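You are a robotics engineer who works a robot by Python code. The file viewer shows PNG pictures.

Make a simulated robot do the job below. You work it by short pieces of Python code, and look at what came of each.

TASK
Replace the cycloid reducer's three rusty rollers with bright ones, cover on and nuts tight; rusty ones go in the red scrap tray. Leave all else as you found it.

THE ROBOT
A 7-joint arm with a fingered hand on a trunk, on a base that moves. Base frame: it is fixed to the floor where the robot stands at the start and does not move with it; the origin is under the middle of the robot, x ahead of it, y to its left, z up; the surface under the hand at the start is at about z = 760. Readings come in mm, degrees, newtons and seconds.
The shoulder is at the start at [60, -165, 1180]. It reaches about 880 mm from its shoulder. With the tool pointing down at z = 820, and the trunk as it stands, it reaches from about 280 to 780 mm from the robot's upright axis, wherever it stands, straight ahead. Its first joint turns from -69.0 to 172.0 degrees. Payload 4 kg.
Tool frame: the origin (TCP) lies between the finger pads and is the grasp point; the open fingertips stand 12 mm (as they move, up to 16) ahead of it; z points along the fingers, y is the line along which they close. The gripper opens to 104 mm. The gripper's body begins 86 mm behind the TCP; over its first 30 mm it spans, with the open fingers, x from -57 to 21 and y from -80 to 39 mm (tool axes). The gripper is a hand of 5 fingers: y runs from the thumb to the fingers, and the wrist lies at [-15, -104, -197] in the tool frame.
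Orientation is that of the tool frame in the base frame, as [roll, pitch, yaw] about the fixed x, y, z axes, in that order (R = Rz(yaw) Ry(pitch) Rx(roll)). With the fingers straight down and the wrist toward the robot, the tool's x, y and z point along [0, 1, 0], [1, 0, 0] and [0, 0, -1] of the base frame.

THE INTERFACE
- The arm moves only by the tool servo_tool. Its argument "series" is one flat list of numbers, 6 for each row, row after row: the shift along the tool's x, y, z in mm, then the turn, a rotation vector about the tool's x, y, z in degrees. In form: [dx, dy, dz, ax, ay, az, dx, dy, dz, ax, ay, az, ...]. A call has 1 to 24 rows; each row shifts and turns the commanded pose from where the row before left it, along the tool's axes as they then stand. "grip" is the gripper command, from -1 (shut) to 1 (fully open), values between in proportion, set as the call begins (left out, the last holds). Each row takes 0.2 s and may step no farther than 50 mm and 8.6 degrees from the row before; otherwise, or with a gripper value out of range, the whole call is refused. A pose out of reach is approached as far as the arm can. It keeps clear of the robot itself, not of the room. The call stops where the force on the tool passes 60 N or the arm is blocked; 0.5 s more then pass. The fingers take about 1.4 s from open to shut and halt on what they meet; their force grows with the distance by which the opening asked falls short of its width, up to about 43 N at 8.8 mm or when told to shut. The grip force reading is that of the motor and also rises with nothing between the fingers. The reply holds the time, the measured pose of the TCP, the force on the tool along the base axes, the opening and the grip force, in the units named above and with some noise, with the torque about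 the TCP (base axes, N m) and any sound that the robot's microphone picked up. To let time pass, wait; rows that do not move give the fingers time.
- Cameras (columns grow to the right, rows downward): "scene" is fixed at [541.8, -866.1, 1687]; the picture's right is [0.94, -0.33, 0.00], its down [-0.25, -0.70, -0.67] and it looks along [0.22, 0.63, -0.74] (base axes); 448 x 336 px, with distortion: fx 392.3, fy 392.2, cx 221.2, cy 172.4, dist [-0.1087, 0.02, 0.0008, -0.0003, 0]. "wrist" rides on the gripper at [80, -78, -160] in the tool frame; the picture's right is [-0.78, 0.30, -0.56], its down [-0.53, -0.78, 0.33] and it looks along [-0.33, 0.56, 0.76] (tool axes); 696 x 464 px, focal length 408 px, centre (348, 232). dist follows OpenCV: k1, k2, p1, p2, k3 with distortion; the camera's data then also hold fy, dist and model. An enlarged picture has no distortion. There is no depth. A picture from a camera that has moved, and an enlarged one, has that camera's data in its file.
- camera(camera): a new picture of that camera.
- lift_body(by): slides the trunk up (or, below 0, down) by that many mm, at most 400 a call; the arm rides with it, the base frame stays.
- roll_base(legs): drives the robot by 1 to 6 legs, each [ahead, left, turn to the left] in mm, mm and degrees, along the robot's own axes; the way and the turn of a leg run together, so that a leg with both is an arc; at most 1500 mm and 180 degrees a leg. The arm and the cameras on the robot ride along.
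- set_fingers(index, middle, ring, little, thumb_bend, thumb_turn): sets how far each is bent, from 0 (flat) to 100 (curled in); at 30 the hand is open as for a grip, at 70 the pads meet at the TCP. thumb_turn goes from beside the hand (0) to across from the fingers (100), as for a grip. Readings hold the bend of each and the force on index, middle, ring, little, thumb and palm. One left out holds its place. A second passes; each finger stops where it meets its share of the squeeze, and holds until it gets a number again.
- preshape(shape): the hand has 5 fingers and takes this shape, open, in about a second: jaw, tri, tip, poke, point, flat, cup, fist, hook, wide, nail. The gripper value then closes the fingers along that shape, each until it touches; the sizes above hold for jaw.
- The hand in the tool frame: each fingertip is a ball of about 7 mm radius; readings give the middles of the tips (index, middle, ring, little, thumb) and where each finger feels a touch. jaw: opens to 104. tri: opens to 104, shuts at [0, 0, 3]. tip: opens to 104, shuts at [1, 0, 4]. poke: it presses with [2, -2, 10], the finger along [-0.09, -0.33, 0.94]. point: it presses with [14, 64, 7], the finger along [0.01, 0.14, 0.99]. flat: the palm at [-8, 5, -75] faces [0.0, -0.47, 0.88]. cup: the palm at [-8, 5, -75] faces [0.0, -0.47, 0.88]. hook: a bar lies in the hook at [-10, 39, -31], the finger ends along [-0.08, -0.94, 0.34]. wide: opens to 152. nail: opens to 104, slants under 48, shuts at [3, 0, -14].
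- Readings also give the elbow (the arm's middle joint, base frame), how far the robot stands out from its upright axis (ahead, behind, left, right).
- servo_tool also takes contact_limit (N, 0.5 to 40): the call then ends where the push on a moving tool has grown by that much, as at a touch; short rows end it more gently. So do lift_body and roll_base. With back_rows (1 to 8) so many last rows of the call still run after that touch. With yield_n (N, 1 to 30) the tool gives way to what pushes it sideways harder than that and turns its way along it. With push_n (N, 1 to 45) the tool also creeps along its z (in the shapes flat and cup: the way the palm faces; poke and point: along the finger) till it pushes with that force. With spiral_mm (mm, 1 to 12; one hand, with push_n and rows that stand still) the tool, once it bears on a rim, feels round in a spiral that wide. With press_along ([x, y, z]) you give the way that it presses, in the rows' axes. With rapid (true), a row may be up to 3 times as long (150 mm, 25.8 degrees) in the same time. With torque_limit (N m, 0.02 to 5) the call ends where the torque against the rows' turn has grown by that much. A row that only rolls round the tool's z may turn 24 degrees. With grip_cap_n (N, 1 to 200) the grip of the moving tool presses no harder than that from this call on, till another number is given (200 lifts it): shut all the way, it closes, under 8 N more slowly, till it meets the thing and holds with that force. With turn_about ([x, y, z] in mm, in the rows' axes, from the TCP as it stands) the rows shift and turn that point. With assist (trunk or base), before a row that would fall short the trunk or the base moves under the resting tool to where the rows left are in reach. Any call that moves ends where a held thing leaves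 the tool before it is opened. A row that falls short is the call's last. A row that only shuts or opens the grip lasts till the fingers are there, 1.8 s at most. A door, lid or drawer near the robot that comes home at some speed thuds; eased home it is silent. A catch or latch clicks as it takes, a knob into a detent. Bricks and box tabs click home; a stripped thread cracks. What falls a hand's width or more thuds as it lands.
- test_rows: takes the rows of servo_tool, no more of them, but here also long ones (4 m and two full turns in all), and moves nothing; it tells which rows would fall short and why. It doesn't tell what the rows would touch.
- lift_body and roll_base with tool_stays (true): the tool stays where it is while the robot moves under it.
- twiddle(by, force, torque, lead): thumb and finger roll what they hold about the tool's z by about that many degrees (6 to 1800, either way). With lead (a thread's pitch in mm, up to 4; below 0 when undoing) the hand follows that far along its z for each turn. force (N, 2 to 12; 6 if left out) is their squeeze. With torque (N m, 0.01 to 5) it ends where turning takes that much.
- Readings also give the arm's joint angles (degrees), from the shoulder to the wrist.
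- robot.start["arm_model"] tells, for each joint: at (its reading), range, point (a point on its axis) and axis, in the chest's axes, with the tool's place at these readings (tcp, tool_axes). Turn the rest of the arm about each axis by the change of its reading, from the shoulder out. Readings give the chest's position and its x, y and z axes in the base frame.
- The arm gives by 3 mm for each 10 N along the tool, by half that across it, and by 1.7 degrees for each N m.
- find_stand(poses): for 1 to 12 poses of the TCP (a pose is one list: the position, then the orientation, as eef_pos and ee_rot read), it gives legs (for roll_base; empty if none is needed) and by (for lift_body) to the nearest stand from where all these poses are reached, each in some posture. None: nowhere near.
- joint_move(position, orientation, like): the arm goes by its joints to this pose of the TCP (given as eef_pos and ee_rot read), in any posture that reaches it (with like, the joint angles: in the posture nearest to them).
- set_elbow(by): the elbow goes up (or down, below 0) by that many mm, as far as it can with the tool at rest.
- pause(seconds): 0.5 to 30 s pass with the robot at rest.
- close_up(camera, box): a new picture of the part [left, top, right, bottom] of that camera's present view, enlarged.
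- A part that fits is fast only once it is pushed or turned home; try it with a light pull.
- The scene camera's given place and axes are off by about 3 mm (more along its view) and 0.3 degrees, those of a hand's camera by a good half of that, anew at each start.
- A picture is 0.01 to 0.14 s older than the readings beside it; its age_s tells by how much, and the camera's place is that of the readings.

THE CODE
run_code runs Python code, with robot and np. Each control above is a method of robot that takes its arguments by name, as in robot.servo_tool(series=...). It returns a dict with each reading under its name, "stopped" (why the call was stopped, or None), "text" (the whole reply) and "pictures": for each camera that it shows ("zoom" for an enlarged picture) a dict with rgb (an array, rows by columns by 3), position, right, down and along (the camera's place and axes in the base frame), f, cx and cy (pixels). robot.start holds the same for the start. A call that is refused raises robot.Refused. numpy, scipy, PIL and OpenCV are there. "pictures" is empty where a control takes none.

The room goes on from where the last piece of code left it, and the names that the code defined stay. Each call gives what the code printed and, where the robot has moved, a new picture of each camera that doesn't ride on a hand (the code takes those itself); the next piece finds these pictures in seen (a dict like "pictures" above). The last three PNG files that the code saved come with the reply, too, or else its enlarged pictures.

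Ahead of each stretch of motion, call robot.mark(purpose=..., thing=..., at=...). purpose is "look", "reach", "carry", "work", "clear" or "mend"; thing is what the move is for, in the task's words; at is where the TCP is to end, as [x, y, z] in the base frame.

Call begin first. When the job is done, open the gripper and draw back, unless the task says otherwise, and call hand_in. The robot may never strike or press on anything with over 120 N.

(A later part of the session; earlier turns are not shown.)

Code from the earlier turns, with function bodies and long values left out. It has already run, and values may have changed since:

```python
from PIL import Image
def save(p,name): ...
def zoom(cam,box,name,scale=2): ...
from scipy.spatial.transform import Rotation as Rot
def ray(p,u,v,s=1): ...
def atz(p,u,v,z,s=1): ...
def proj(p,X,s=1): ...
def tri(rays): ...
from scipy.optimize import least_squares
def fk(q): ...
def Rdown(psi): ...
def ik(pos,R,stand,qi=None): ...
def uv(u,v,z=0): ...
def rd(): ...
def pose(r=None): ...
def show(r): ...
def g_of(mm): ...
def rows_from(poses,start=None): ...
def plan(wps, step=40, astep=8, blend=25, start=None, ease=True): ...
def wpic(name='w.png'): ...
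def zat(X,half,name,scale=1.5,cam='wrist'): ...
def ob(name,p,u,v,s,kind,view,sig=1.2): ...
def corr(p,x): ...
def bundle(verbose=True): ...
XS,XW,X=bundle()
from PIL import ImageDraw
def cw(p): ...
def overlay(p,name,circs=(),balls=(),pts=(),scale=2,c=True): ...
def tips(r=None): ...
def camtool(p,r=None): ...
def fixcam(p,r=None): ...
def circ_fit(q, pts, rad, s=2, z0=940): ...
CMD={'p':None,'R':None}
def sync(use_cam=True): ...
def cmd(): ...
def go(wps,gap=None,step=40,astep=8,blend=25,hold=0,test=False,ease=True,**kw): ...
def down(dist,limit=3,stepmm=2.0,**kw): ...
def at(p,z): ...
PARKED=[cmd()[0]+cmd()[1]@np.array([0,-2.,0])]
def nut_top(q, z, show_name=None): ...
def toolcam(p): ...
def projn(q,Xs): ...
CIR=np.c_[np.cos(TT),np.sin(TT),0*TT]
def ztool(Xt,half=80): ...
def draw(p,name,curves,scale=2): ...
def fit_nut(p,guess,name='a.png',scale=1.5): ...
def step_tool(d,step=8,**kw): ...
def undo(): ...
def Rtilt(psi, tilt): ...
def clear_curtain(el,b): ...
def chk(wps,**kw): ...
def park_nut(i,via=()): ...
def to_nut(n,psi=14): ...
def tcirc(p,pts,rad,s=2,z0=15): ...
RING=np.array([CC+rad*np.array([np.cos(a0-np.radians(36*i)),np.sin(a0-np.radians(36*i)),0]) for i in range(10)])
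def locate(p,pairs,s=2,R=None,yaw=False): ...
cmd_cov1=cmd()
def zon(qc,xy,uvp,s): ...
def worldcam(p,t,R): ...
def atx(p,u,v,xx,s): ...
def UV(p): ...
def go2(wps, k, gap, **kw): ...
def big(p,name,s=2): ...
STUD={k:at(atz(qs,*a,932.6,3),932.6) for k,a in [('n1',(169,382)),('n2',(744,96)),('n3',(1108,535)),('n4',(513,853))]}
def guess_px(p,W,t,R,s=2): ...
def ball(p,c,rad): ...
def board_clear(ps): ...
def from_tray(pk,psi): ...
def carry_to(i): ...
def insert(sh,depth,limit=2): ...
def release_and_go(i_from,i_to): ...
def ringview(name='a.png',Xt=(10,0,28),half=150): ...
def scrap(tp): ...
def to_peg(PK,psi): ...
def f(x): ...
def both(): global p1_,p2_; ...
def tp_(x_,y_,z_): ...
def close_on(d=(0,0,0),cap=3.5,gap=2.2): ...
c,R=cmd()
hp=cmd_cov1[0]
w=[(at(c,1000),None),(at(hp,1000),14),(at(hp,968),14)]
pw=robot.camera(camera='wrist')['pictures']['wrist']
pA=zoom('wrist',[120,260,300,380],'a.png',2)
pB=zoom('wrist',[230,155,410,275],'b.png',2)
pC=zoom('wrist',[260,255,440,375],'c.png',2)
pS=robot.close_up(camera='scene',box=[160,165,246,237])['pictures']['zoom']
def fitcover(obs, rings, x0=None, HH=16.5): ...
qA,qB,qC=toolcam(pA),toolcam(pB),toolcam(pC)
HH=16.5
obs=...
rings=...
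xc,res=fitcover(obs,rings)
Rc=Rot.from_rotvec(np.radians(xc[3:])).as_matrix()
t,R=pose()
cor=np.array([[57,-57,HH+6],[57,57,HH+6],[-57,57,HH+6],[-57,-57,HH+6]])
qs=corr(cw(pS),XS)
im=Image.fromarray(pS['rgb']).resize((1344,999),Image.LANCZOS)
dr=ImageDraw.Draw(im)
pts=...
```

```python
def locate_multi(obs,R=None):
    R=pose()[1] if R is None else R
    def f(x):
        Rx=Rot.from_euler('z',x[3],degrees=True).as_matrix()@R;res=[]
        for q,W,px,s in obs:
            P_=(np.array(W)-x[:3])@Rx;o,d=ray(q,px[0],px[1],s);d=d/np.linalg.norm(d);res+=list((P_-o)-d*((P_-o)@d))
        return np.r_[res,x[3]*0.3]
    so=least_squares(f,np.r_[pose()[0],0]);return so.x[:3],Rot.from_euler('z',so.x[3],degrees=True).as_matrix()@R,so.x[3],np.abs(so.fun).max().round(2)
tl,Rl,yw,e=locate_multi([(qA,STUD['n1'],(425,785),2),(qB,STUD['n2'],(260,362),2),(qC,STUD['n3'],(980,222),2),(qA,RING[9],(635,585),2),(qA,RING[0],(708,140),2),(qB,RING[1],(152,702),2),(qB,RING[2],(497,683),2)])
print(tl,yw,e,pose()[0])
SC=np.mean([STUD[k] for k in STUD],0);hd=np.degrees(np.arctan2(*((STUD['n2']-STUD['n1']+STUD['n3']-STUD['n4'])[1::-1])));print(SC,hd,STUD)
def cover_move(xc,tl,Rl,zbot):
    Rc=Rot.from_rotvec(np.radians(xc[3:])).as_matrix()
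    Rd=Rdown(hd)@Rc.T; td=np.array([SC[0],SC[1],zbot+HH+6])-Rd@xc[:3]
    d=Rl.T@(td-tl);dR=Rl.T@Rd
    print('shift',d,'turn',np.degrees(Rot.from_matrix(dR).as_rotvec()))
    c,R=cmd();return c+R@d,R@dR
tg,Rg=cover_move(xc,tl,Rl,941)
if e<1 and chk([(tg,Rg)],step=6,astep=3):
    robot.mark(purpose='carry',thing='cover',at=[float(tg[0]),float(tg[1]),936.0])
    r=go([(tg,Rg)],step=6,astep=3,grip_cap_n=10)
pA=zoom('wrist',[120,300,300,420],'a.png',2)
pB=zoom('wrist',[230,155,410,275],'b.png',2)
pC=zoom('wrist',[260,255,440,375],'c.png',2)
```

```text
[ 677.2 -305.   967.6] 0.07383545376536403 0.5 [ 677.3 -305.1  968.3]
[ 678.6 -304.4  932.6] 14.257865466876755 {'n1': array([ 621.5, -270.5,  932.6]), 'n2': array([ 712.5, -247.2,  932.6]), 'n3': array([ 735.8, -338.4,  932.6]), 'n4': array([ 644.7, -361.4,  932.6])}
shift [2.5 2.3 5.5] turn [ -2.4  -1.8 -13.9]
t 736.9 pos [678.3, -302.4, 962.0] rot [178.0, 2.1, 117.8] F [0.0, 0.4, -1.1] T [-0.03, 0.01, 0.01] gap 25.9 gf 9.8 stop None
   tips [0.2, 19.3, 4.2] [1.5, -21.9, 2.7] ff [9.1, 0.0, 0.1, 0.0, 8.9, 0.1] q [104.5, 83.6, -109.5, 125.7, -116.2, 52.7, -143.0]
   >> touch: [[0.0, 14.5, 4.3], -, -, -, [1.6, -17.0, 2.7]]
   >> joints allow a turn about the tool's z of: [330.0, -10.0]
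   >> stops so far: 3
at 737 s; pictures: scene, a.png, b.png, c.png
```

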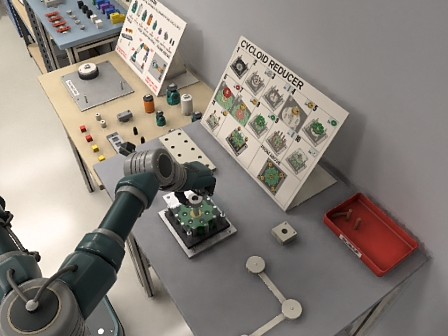

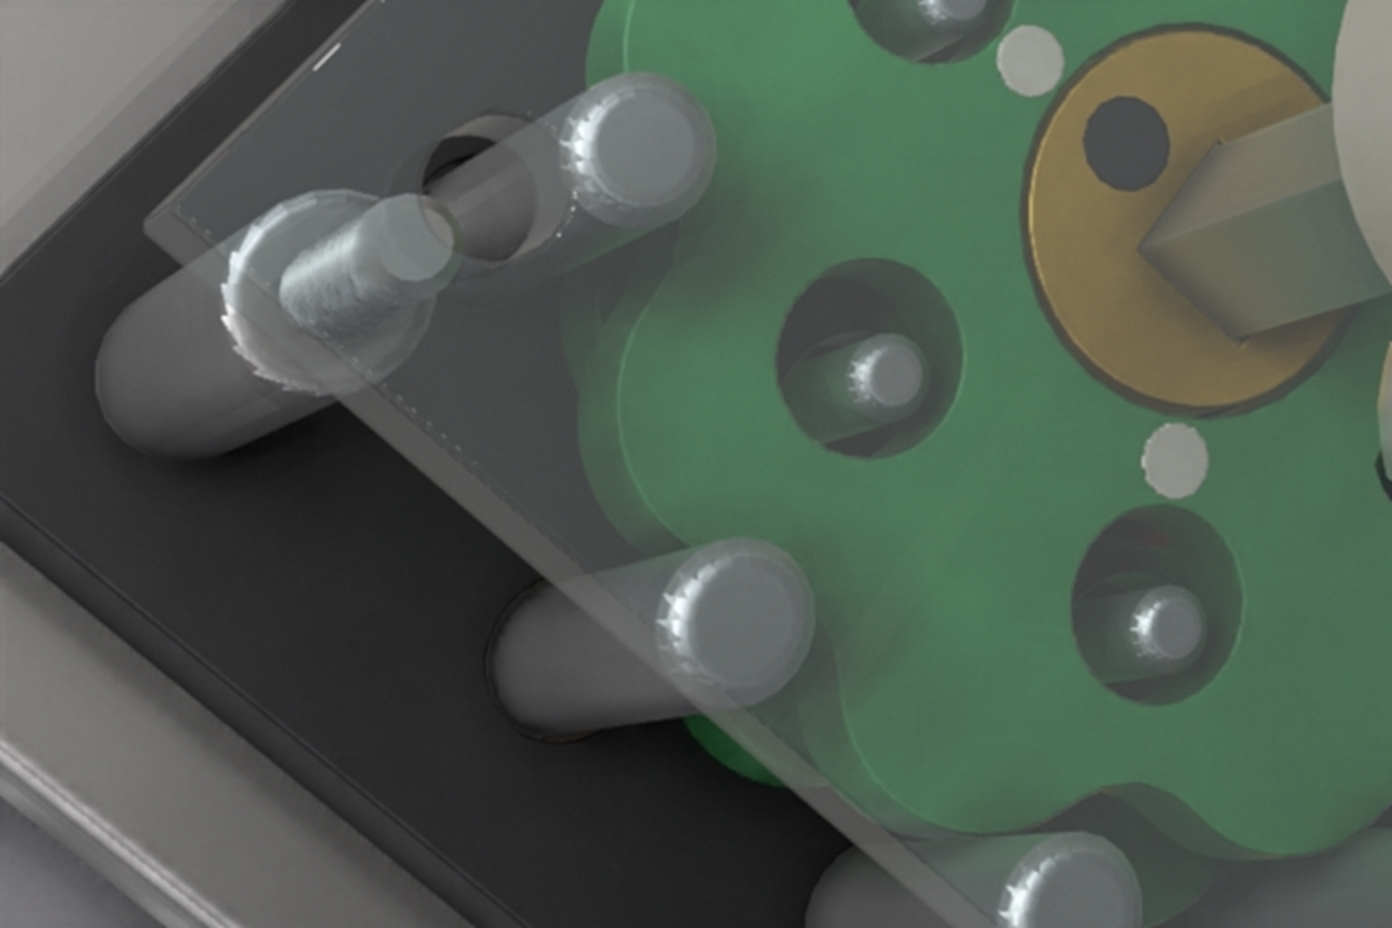

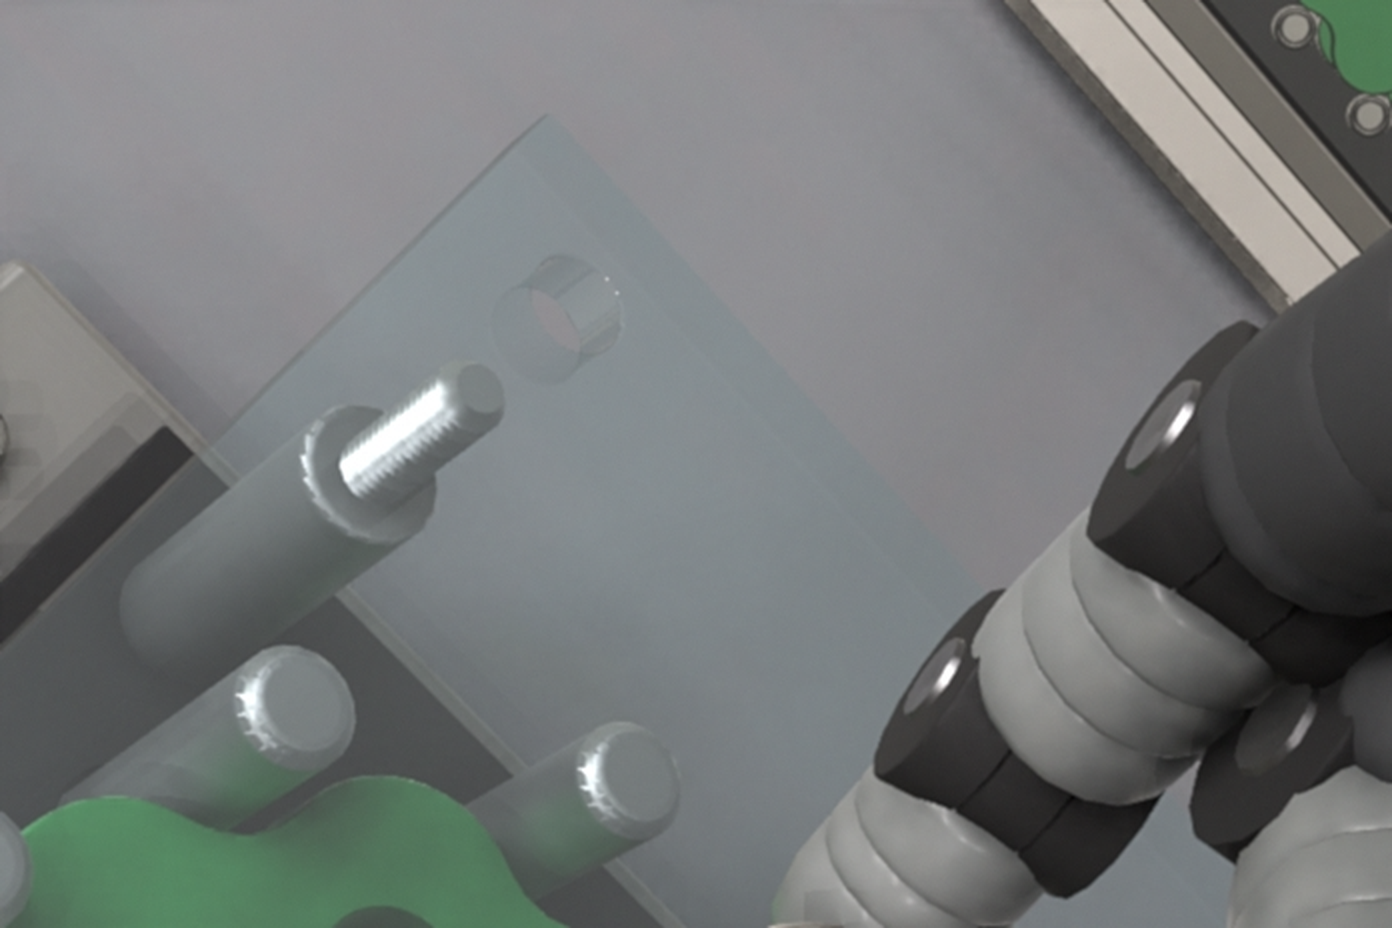

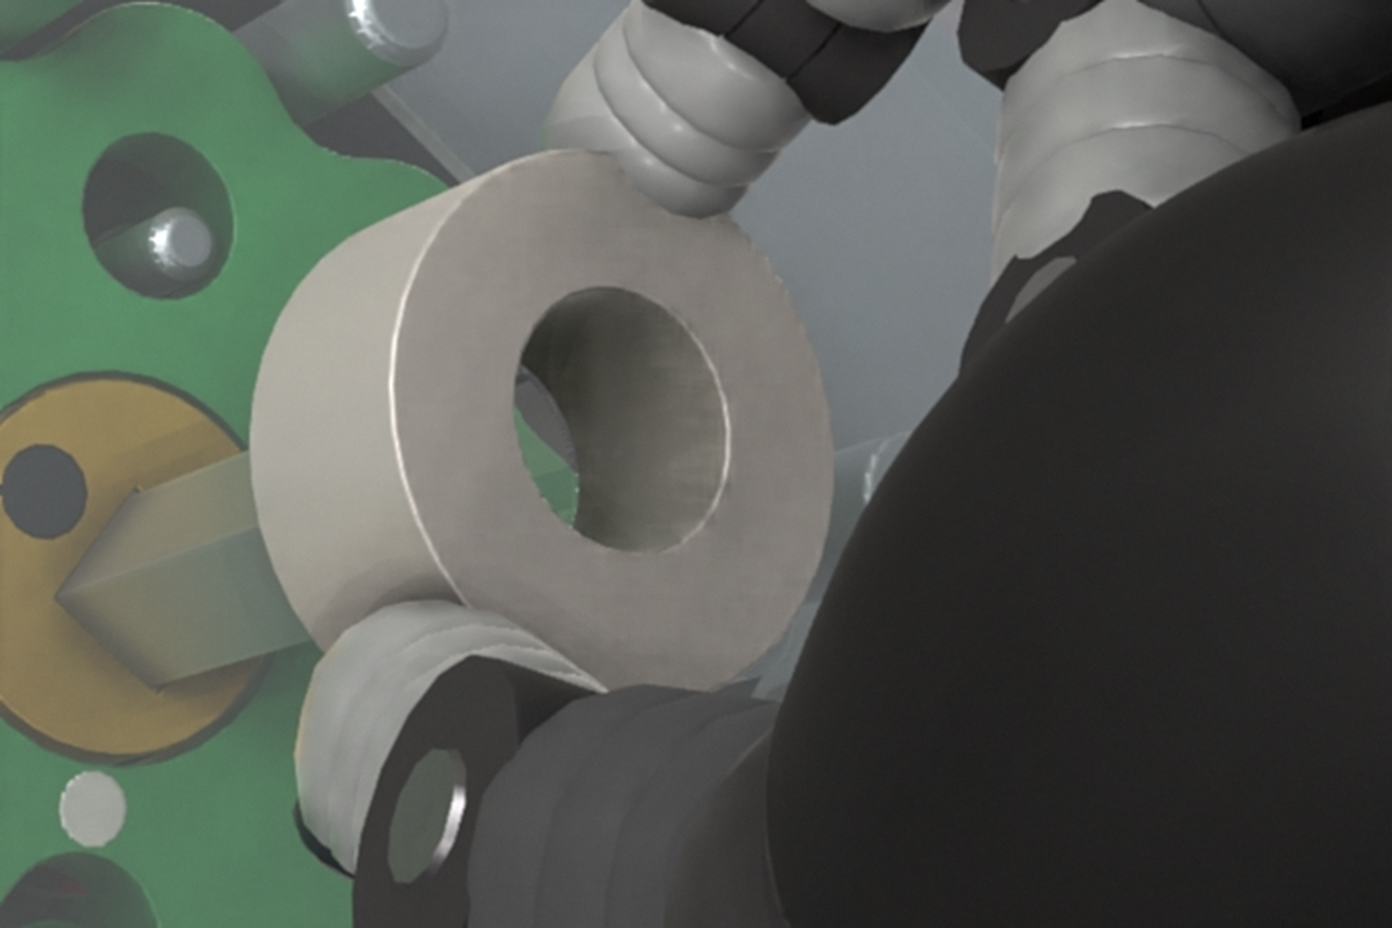

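```python
qA,qB,qC=toolcam(pA),toolcam(pB),toolcam(pC)
obs=[(qA,(47,-47,HH),(500,185),2,1),(qA,(47,-47,HH+6),(460,208),2,.5),(qA,(57,-57,HH+6),(144,231),2,.5),(qB,(47,47,HH),(576,305),2,1),(qB,(47,47,HH+6),(535,333),2,.5),(qB,(57,57,HH),(547,114),2,.5)]
rings=[(qC,16.75,0,[(391,400),(412,262),(472,182),(562,150),(772,265),(833,470),(806,600),(737,680),(458,595),(409,510)],2),(qC,8.1,0,[(514,400),(547,315),(607,286),(682,325),(730,430),(702,525),(637,553),(562,520)],2),(qC,16.75,HH,[(250,440),(269,340),(331,250),(263,550),(301,625)],2)]
xc,res=fitcover(obs,rings,xc);print(xc,np.abs(res).max())
tl,Rl,yw,e=locate_multi([(qA,STUD['n1'],(415,244),2),(qB,STUD['n2'],(478,388),2),(qA,RING[9],(650,145),2),(qA,RING[8],(750,618),2),(qB,RING[1],(300,703),2),(qB,RING[2],(635,775),2)])
print(tl,yw,e)
Rc=Rot.from_rotvec(np.radians(xc[3:])).as_matrix()
for k,pt in (('n1',(47,-47)),('n2',(47,47)),('n3',(-47,47)),('n4',(-47,-47))):
    print(k,tl+Rl@(xc[:3]+Rc@np.array([pt[0],pt[1],HH+6]))-STUD[k])
tg,Rg=cover_move(xc,tl,Rl,938.5)
```

```text
[-2.1 -1.1 -1.5  2.6  2.3 13.7] 0.4
[ 678.2 -301.5  962.3] -0.08039540590918089 0.43
n1 [-0.5  0.9  9.4]
n2 [-0.3  0.4  8.7]
n3 [-0.8  0.4  8.1]
n4 [-0.9  0.6  8.7]
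shift [-0.5  0.1  2.9] turn [-0.3 -0.5 -0.2]
at 737 s; pictures: none, as the robot has not moved
```

```python
r=go([(tg,Rg),(tg-[0,0,26],Rg)],step=2.5,astep=2,blend=1,ease=False,contact_limit=2.5,grip_cap_n=10)
pA=zoom('wrist',[120,300,300,420],'a.png',2)
pC=zoom('wrist',[260,255,440,375],'c.png',2)
zoom('scene',[160,165,246,237],'b.png',2)
```

```text
t 740.1 pos [679.9, -304.1, 936.5] rot [177.5, 2.7, 118.2] F [-0.1, 1.8, -0.9] T [-0.01, -0.01, 0.01] gap 28.1 gf 9.9 stop stopped in row 12: the force on the tool changed by as much as was asked; the commanded pose now lies on the row's line, as far along as the tool got
   tips [0.5, 18.5, 3.6] [-0.2, -22.6, 2.3] ff [10.2, 0.0, 0.0, 0.0, 9.9, 0.1] q [100.7, 83.4, -111.0, 125.2, -121.4, 48.8, -141.0]
   >> touch: [[0.1, 15.1, 3.1], -, -, -, [1.2, -16.5, 3.4]]
   >> joints allow a turn about the tool's z of: [330.0, -10.0]
   >> stops so far: 3
   >> stopped in row 12: the force on the tool changed by as much as was asked; the commanded pose now lies on the row's line, as far along as the tool got
at 740 s; pictures: scene, a.png, c.png, b.png
```

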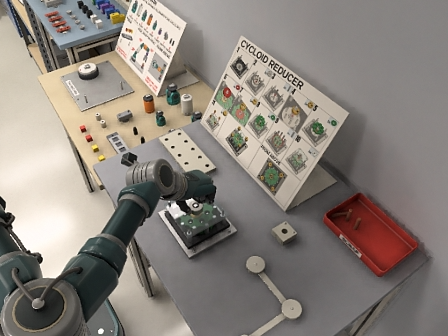

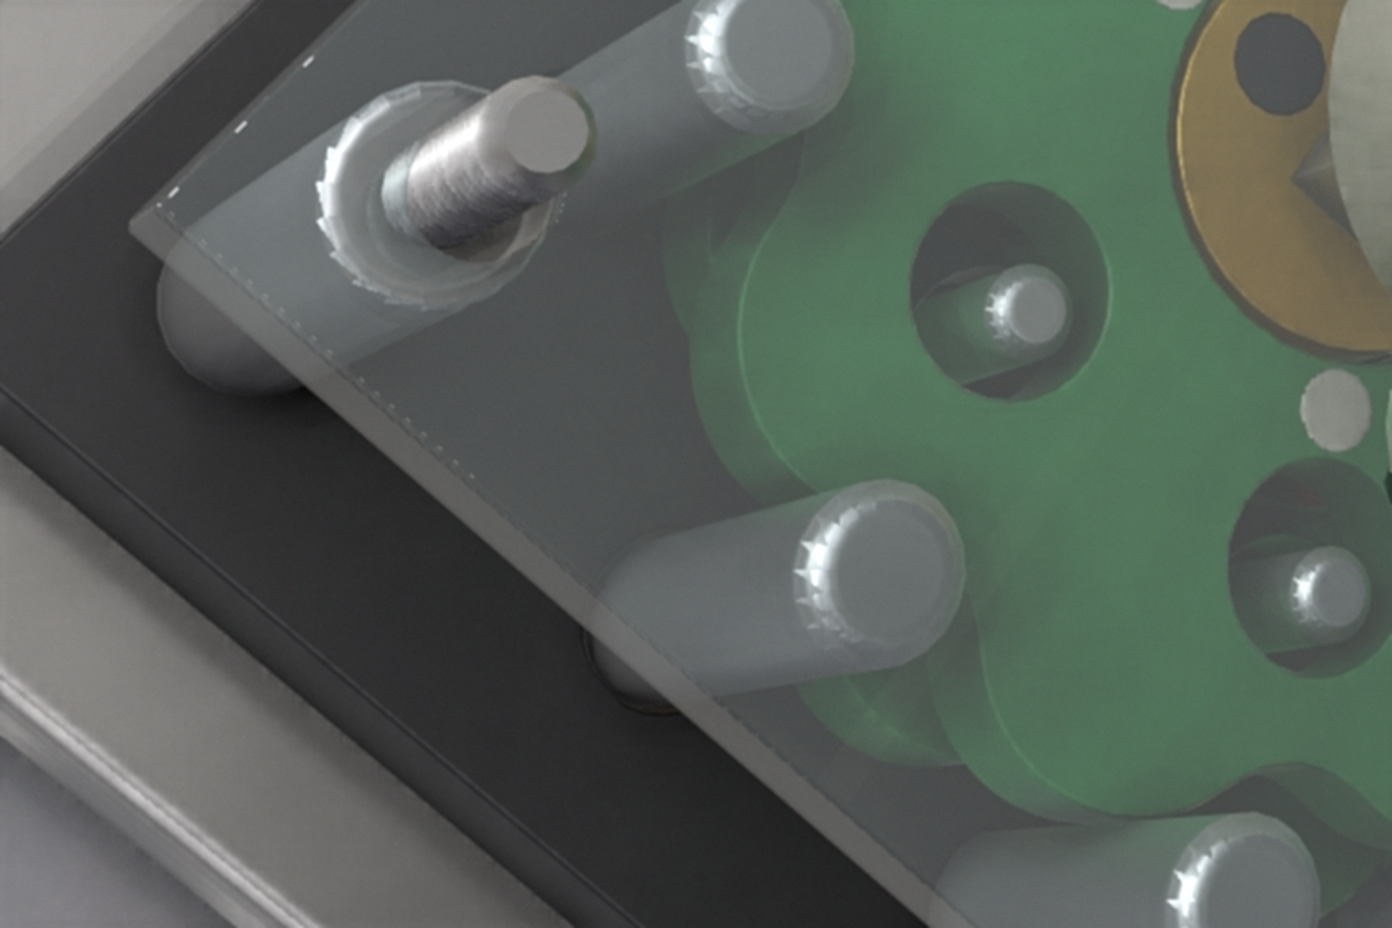

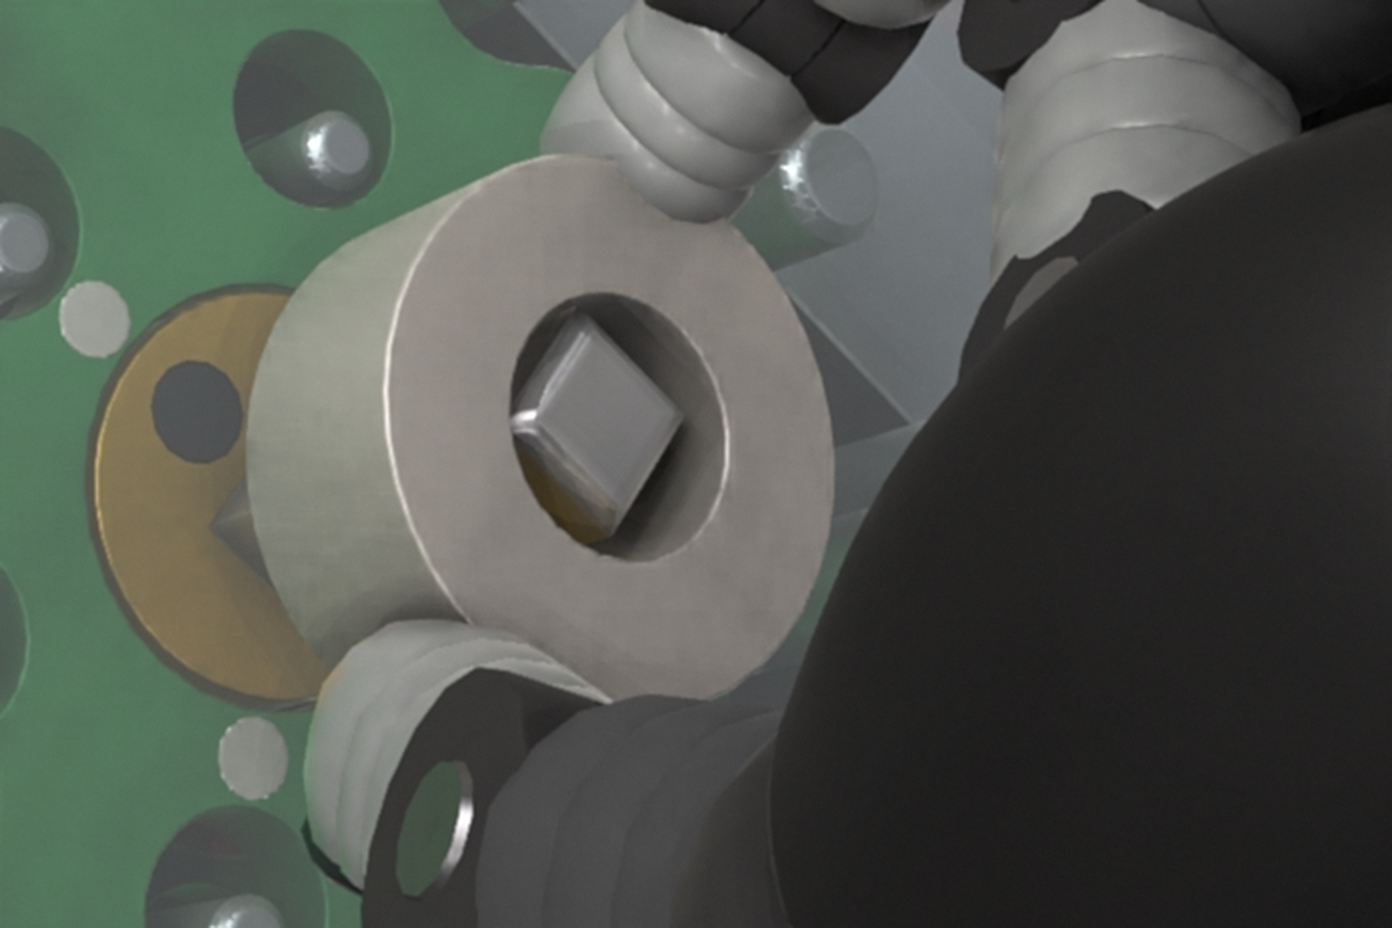

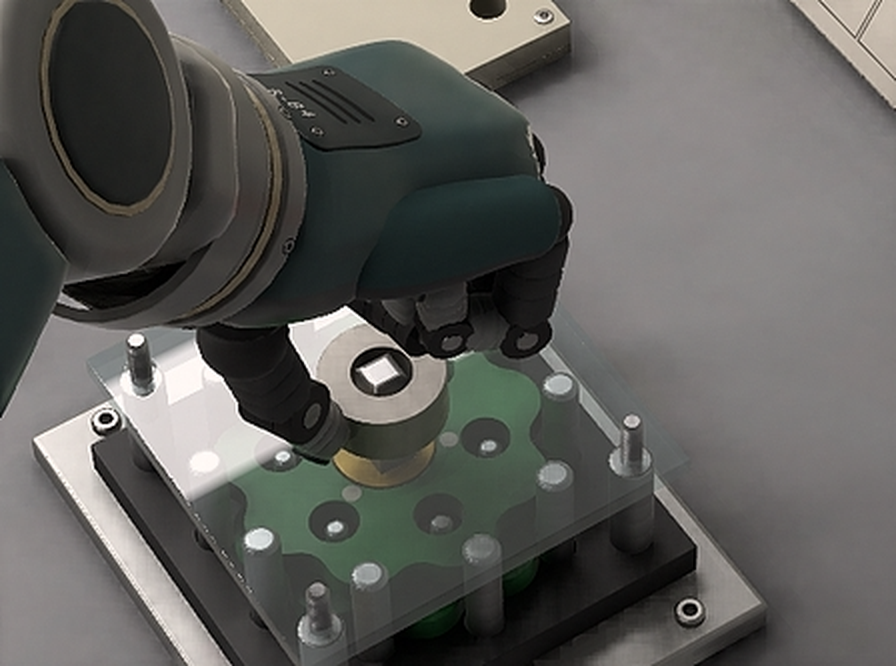

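```python
c,R=cmd()
robot.mark(purpose='clear',thing='cover',at=[float(c[0]),float(c[1]),975.])
r=show(robot.servo_tool(series=[0.]*12,grip=g_of(50),grip_cap_n=7))
print([np.round(a,1) for a in PARKED])
def to_parked(n,gap=42):
    c=cmd()[0]
    w=[(at(c,985),None),(at(n,975),14),(at(n,897),14)]
    if not chk(w,step=23,blend=20): return None
    robot.mark(purpose='reach',thing='cover nut',at=[float(a) for a in at(n,873)])
    r=go2(w,3,gap,step=23,blend=20)
    return fit_nut(ztool([0,0,24]),[0,0,23])
if max(r['finger forces'])<1:
    x=to_parked(PARKED[0])
zoom('scene',[160,165,246,237],'b.png',2)
```

```text
t 741.9 pos [680.1, -304.4, 936.8] rot [177.5, 2.7, 118.2] F [-0.9, -0.2, 0.2] T [0.0, -0.04, -0.01] gap 49.9 gf 0.1 stop None
   tips [-0.3, 32.4, 4.0] [0.3, -32.9, 2.4] ff [0.1, 0.0, 0.1, 0.0, 0.1, 0.1] q [100.7, 83.4, -111.0, 125.2, -121.5, 48.8, -141.0]
   >> mean force: [-0.22, 0.51, -0.18]
   >> joints allow a turn about the tool's z of: [330.0, -10.0]
   >> stops so far: 3
[array([ 580. , -185.2,  873.4]), array([ 650. , -168.6,  872.9]), array([ 571.9, -146.6,  874. ]), array([ 639.9, -129.5,  873.1])]
t 745.8 pos [581.3, -184.6, 896.7] rot [-180.0, 0.0, 104.2] F [0.9, -0.4, -0.6] T [0.02, 0.03, 0.05] gap 40.1 gf 0.1 stop None
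   tips [0.8, 28.0, 3.8] [0.1, -28.2, 3.0] ff [0.1, 0.0, 0.0, 0.0, 0.0, 0.0] q [92.2, 60.4, -112.5, 141.2, -144.0, 74.9, -87.7]
   >> joints allow a turn about the tool's z of: [290.0, -50.0]
   >> stops so far: 3
nut in tool [-2.8 -2.7 22.8] med res 0.43 inl 0.8
at 746 s; pictures: scene, a.png, b.png
```

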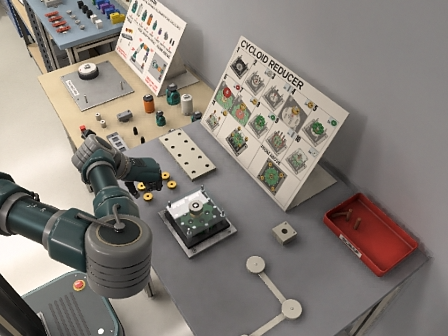

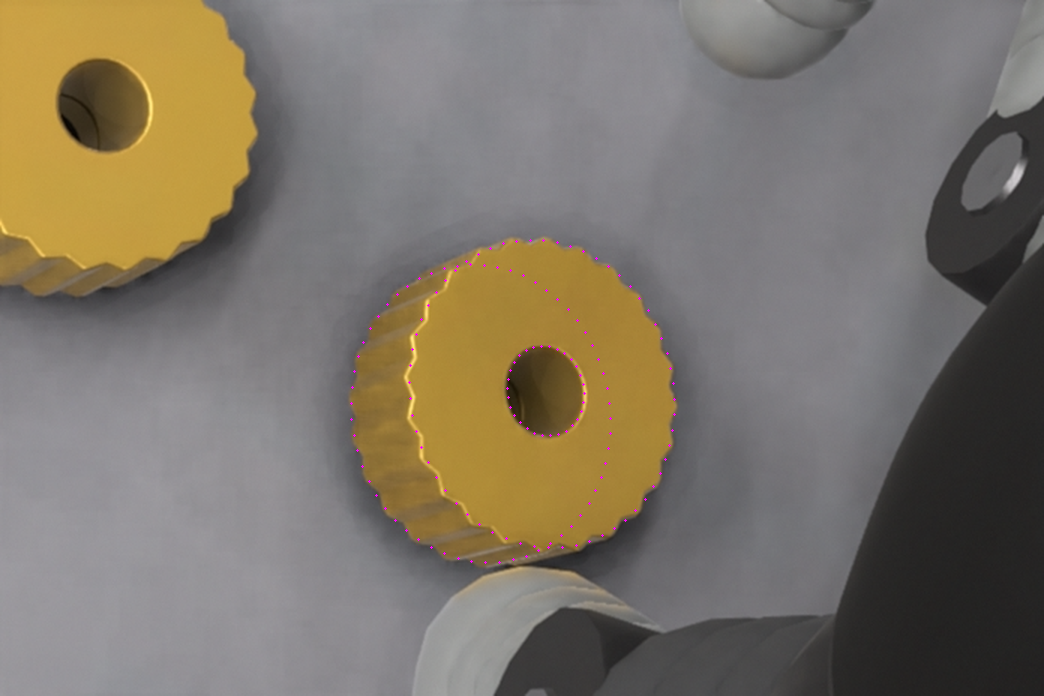

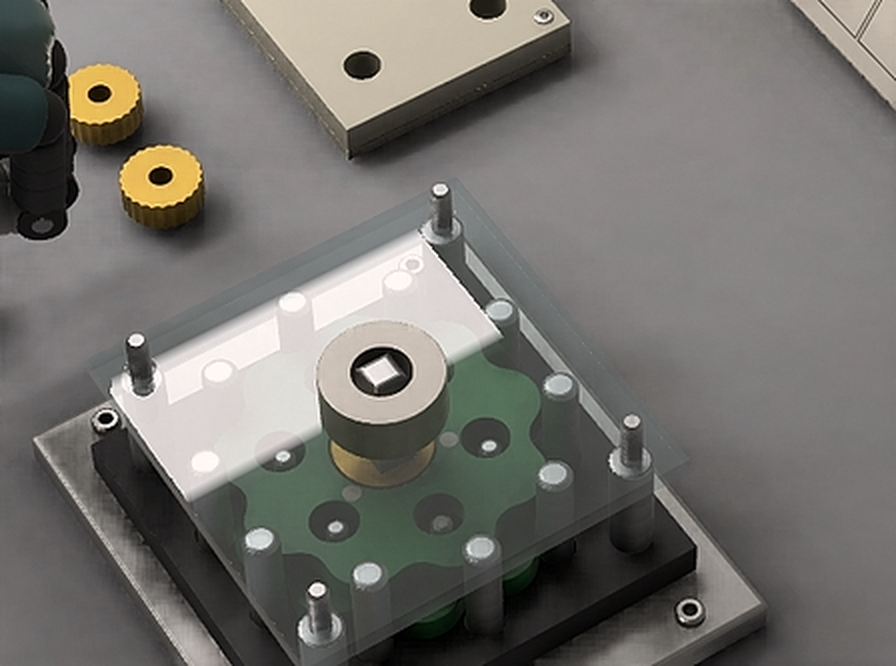

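```python
NG=np.array([0.5,-0.5,-0.8])
def grab_nut(x):
    c,R=cmd();d=x-NG
    tg=c+R@d
    r=go([(tg+[0,0,10],None),(tg,None)],step=5,blend=3,contact_limit=2.5)
    x=fit_nut(ztool([0,0,3]),[0,0,0],None)
    if r['stopped']: 
        print('stopped'); return x,False
    d=x-NG;d[2]=0
    if np.linalg.norm(d)>3: return x,False
    if abs(d[0])<0.35: d[:]=0
    r=show(robot.servo_tool(series=[float(d[0]),float(d[1]),0,0,0,0]+[0.]*18,grip=-1,grip_cap_n=7));CMD['p']=CMD['p']+CMD['R']@d
    x=fit_nut(ztool([0,0,3]),[0,0,0])
    return x,r['finger forces'][0]>3
x,ok=grab_nut(x);print(ok)
```

```text
t 747.5 pos [577.9, -187.2, 873.7] rot [-180.0, 0.0, 104.2] F [0.4, -0.5, -0.2] T [0.01, 0.0, 0.01] gap 40.1 gf 0.0 stop None
   tips [0.8, 28.0, 3.8] [0.1, -28.2, 3.0] ff [0.1, 0.1, 0.0, 0.0, 0.1, 0.0] q [88.5, 60.4, -114.1, 140.1, -149.1, 73.6, -86.3]
   >> joints allow a turn about the tool's z of: [300.0, -50.0]
   >> stops so far: 3
nut in tool [ 0.1  0.3 -0.7] med res 0.49 inl 0.79
t 749.8 pos [579.4, -189.5, 873.4] rot [-180.0, 0.0, 104.2] F [-0.5, -0.1, 0.4] T [0.0, 0.0, -0.01] gap 15.3 gf 7.5 stop None
   tips [1.0, 12.4, 3.5] [-0.2, -17.9, 2.3] ff [6.8, 0.1, 0.0, 0.1, 6.8, 0.0] q [88.6, 60.6, -114.1, 140.1, -149.1, 73.5, -86.5]
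   >> mean force: [0.09, 0.09, -0.12]
   >> touch: [[0.7, 8.9, 4.1], -, -, -, [0.1, -12.8, 3.5]]
   >> joints allow a turn about the tool's z of: [300.0, -50.0]
   >> stops so far: 3
nut in tool [ 0.8 -2.8 -1.6] med res 0.49 inl 0.74
True
at 750 s; pictures: scene, a.png
```

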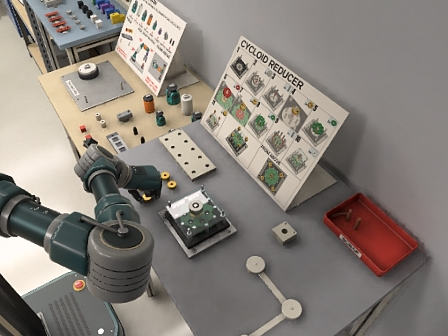

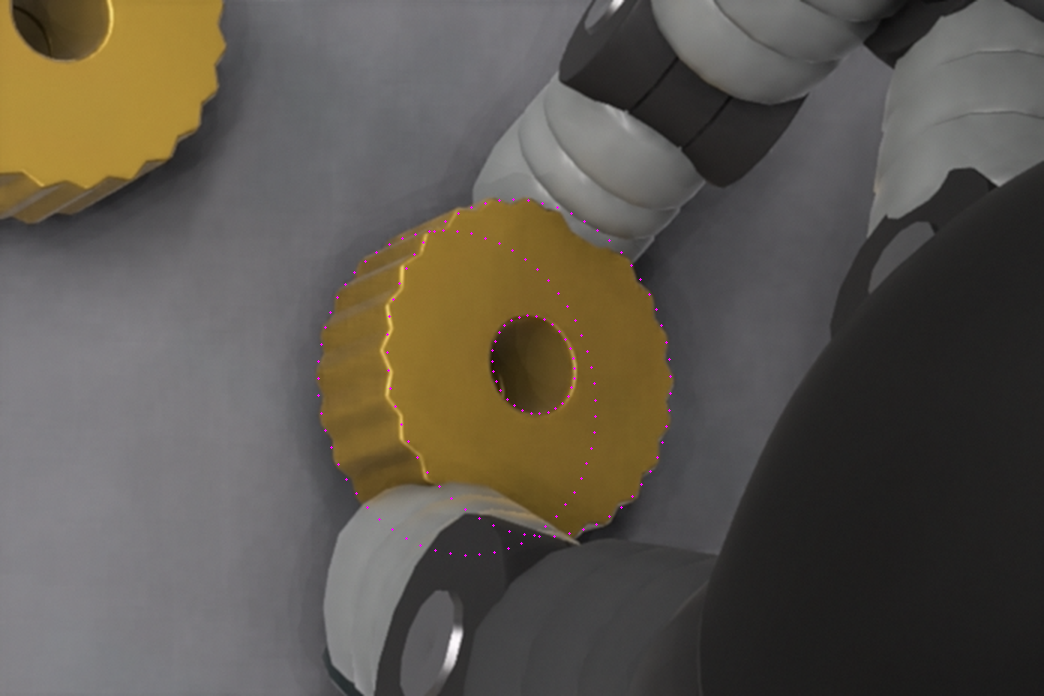

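```python
def carry_nut(k,x,psi=14,ztop=966,via=()):
    c,R=cmd();Rd=Rdown(psi);n=STUD[k]-Rd@np.array([x[0],x[1],0])+np.array([-0.3,0,0])
    w=[(at(c,985),None)]+list(via)+[(at(n,985),psi),(at(n,ztop+x[2]),psi)]
    if not chk(w,step=23,blend=15): return None
    robot.mark(purpose='carry',thing='cover nut',at=[float(a) for a in at(n,940)])
    r=go(w,step=23,blend=15,grip_cap_n=7)
    p=ztool([0,5,22],95);xn=fit_nut(p,x,None);t,R=pose()
    draw(p,'a.png',[xn+12*CIR[::3],xn+12*CIR[::3]+[0,0,10],xn+3.5*CIR[::6]]+[(RING[i]+3.6*CIR[::6]-t)@R for i in range(10)]+[(STUD[k]+2.2*CIR[::9]-t)@R])
    g={i:guess_px(p,[RING[i]],t,R)[0].round() for i in range(10)};g[k]=guess_px(p,[STUD[k]],t,R)[0].round()
    print({k:tuple(int(a) for a in v) for k,v in g.items() if 0<v[0]<1392 and 0<v[1]<928})
    return p,xn
pn,xn=carry_nut('n1',x)
```

```text
t 752.5 pos [624.0, -267.0, 965.2] rot [-180.0, 0.1, 104.2] F [0.3, -0.4, -0.6] T [-0.04, -0.04, -0.01] gap 15.3 gf 7.0 stop None
   tips [1.0, 12.4, 3.5] [-0.2, -17.9, 2.3] ff [6.7, 0.0, 0.0, 0.1, 6.7, 0.0] q [100.4, 80.1, -105.2, 138.0, -126.2, 67.6, -114.0]
   >> touch: [[0.6, 9.2, 4.5], -, -, -, [0.7, -13.2, 3.1]]
   >> joints allow a turn about the tool's z of: [310.0, -30.0]
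   >> stops so far: 3
nut in tool [ 0.9 -2.8 -1.8] med res 0.42 inl 0.79
{0: (696, 143), 3: (1343, 93), 6: (1356, 890), 8: (831, 812), 9: (668, 483), 'n1': (616, 612)}
at 753 s; pictures: scene, a.png
```

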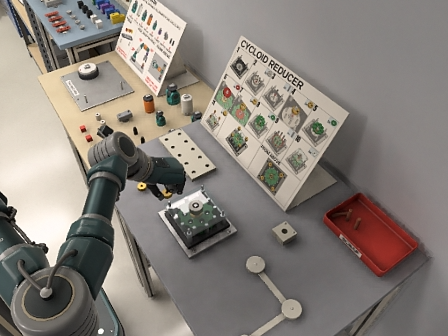

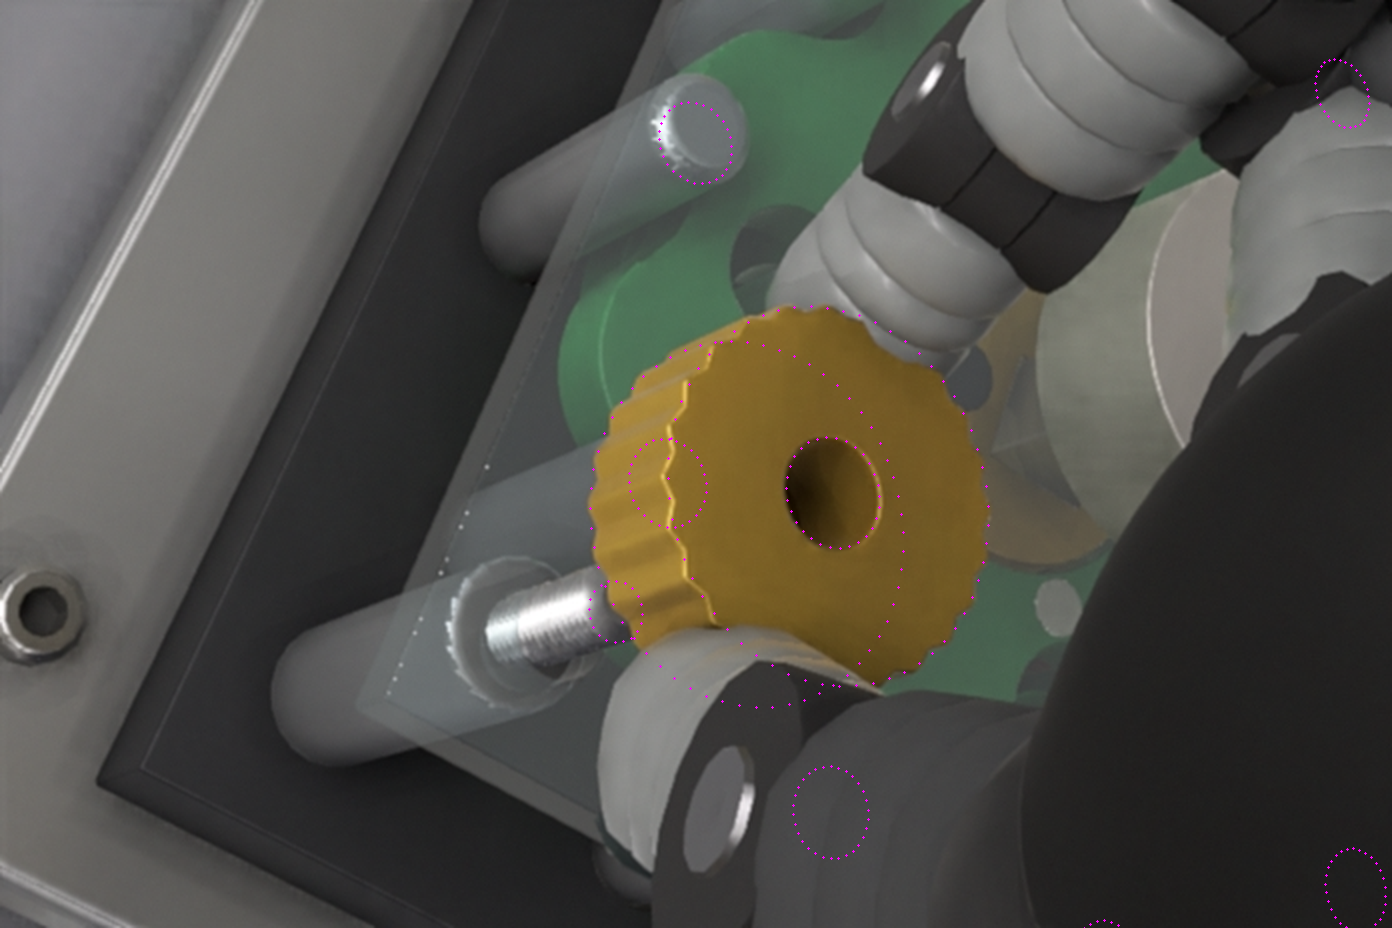

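```python
qn=toolcam(pn)
tl,Rl,yw,e=locate_multi([(qn,STUD['n1'],(622,598),2),(qn,at(STUD['n1'],915),(519,634),2),(qn,RING[0],(706,127),2)])
print(tl,yw,e,cmd()[0],pose()[0])
print('stud in tool',(STUD['n1']-tl)@Rl,'nut',xn)
for z in (31.5,32,32.5,33): print(z,atz(qn,622,598,z,2),atz(qn,519,634,z+17.6,2))
pS=zoom('scene',[155,178,195,208],'b.png',3)
```

```text
[ 623.7 -267.7  962.9] 0.005102588982457372 0.27 [ 624.1 -270.7  964.4] [ 624.  -267.   965.2]
stud in tool [-2.2 -2.8 30.3] nut [ 0.9 -2.8 -1.8]
31.5 [-2.3 -2.6 31.5] [-2.9 -2.3 49.1]
32 [-2.5 -2.4 32. ] [-3.1 -2.1 49.6]
32.5 [-2.8 -2.2 32.5] [-3.3 -1.9 50.1]
33 [-3. -2. 33.] [-3.5 -1.7 50.6]
at 753 s; pictures: b.png
```

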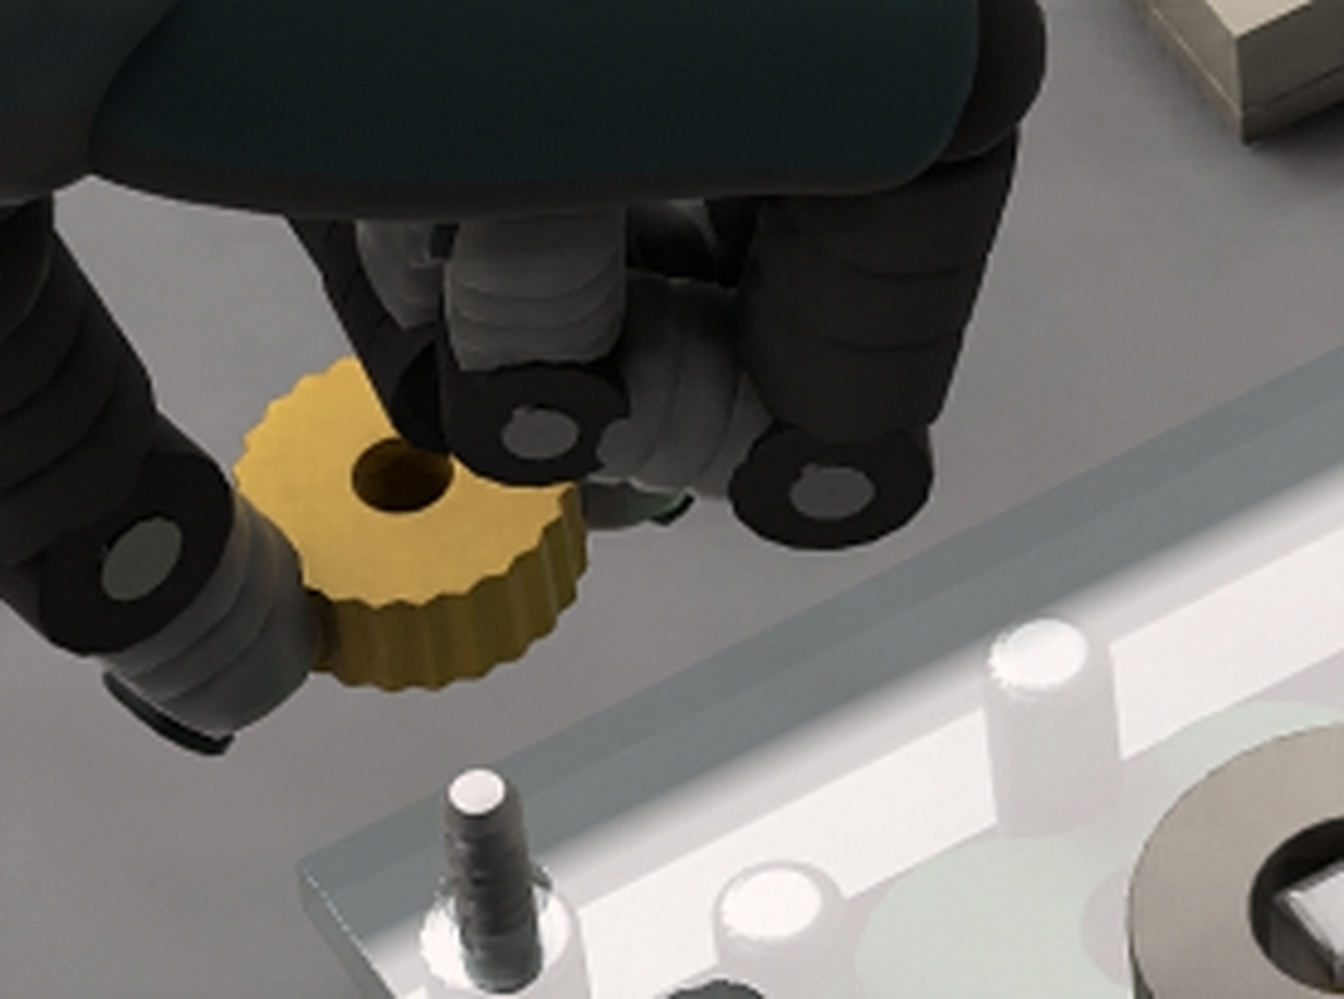

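```python
def offset2(k,qn,wobs,xn,pS,spx_stud,spx_nut,s=3):
    # unknown tool position t; wrist obs of known world points; scene: nut top relative to stud top
    R=pose()[1];qs=cw(pS)
    def f(x):
        t=x[:3];res=[]
        for W,px in wobs:
            P_=(np.array(W)-t)@R;o,d=ray(qn,px[0],px[1],2);d=d/np.linalg.norm(d);res+=list((P_-o)-d*((P_-o)@d))
        if spx_nut is not None:
            a=projn(qs,[t+R@xn,STUD[k]]);mm=np.linalg.norm(STUD[k]-qs['position'])/qs['f']
            res+=list(((a[0]-a[1])-(np.array(spx_nut)-np.array(spx_stud))/s)*mm*1.5)
        return np.r_[res,(t[2]-pose()[0][2])*0.2]
    so=least_squares(f,pose()[0]);t=so.x;st=(STUD[k]-t)@R
    print('tool at',t,'stud in tool',st,'offset',st-xn,'res',np.round(so.fun,1));return st-xn,t
off,tl=offset2('n1',qn,[(STUD['n1'],(622,598)),(at(STUD['n1'],915),(519,634)),(RING[0],(706,127))],xn,pS,(477,792),(403,475))
```

```text
tool at [ 623.1 -267.4  964.1] stud in tool [-2.7 -2.3 31.5] offset [-3.6  0.5 33.3] res [-0.2  0.2 -0.2  0.3 -0.   0.1 -0.  -0.2  0.1  0.  -0.  -0.2]
at 753 s; pictures: none, as the robot has not moved
```

```python
def set_nut(off):
    c,R=cmd();a=c+R@np.array([off[0],off[1],0])
    r=go([(a-[0,0,8],None),(a-[0,0,off[2]-4.0],None)],step=3.0,blend=2,contact_limit=2,grip_cap_n=7,ease=False)
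    p=ztool([0,0,12],85);xn=fit_nut(p,[0.8,-2.5,-1.5],'a.png',2)
    print('nut top z',r['eef_pos'][2]-xn[2])
    return p,xn
pn,xn=set_nut(off)
pS=zoom('scene',[155,183,195,213],'b.png',3)
```

```text
t 755.0 pos [624.1, -275.5, 944.0] rot [-180.0, 0.0, 104.2] F [0.4, -0.4, 0.0] T [0.01, 0.0, 0.02] gap 15.3 gf 7.0 stop stopped in row 10: the force on the tool changed by as much as was asked; the commanded pose now lies on the row's line, as far along as the tool got
   tips [1.0, 12.4, 3.5] [-0.2, -17.9, 2.3] ff [7.1, 0.0, 0.0, 0.0, 6.9, 0.1] q [97.4, 80.9, -106.5, 137.1, -129.9, 64.8, -113.7]
   >> touch: [[1.8, 9.8, 3.8], -, -, -, [0.4, -13.1, 4.2]]
   >> joints allow a turn about the tool's z of: [310.0, -30.0]
   >> stops so far: 3
   >> stopped in row 10: the force on the tool changed by as much as was asked; the commanded pose now lies on the row's line, as far along as the tool got
nut in tool [ 0.3 -2.3 -1.1] med res 0.77 inl 0.69
nut top z 945.1084580706311
at 755 s; pictures: scene, a.png, b.png
```

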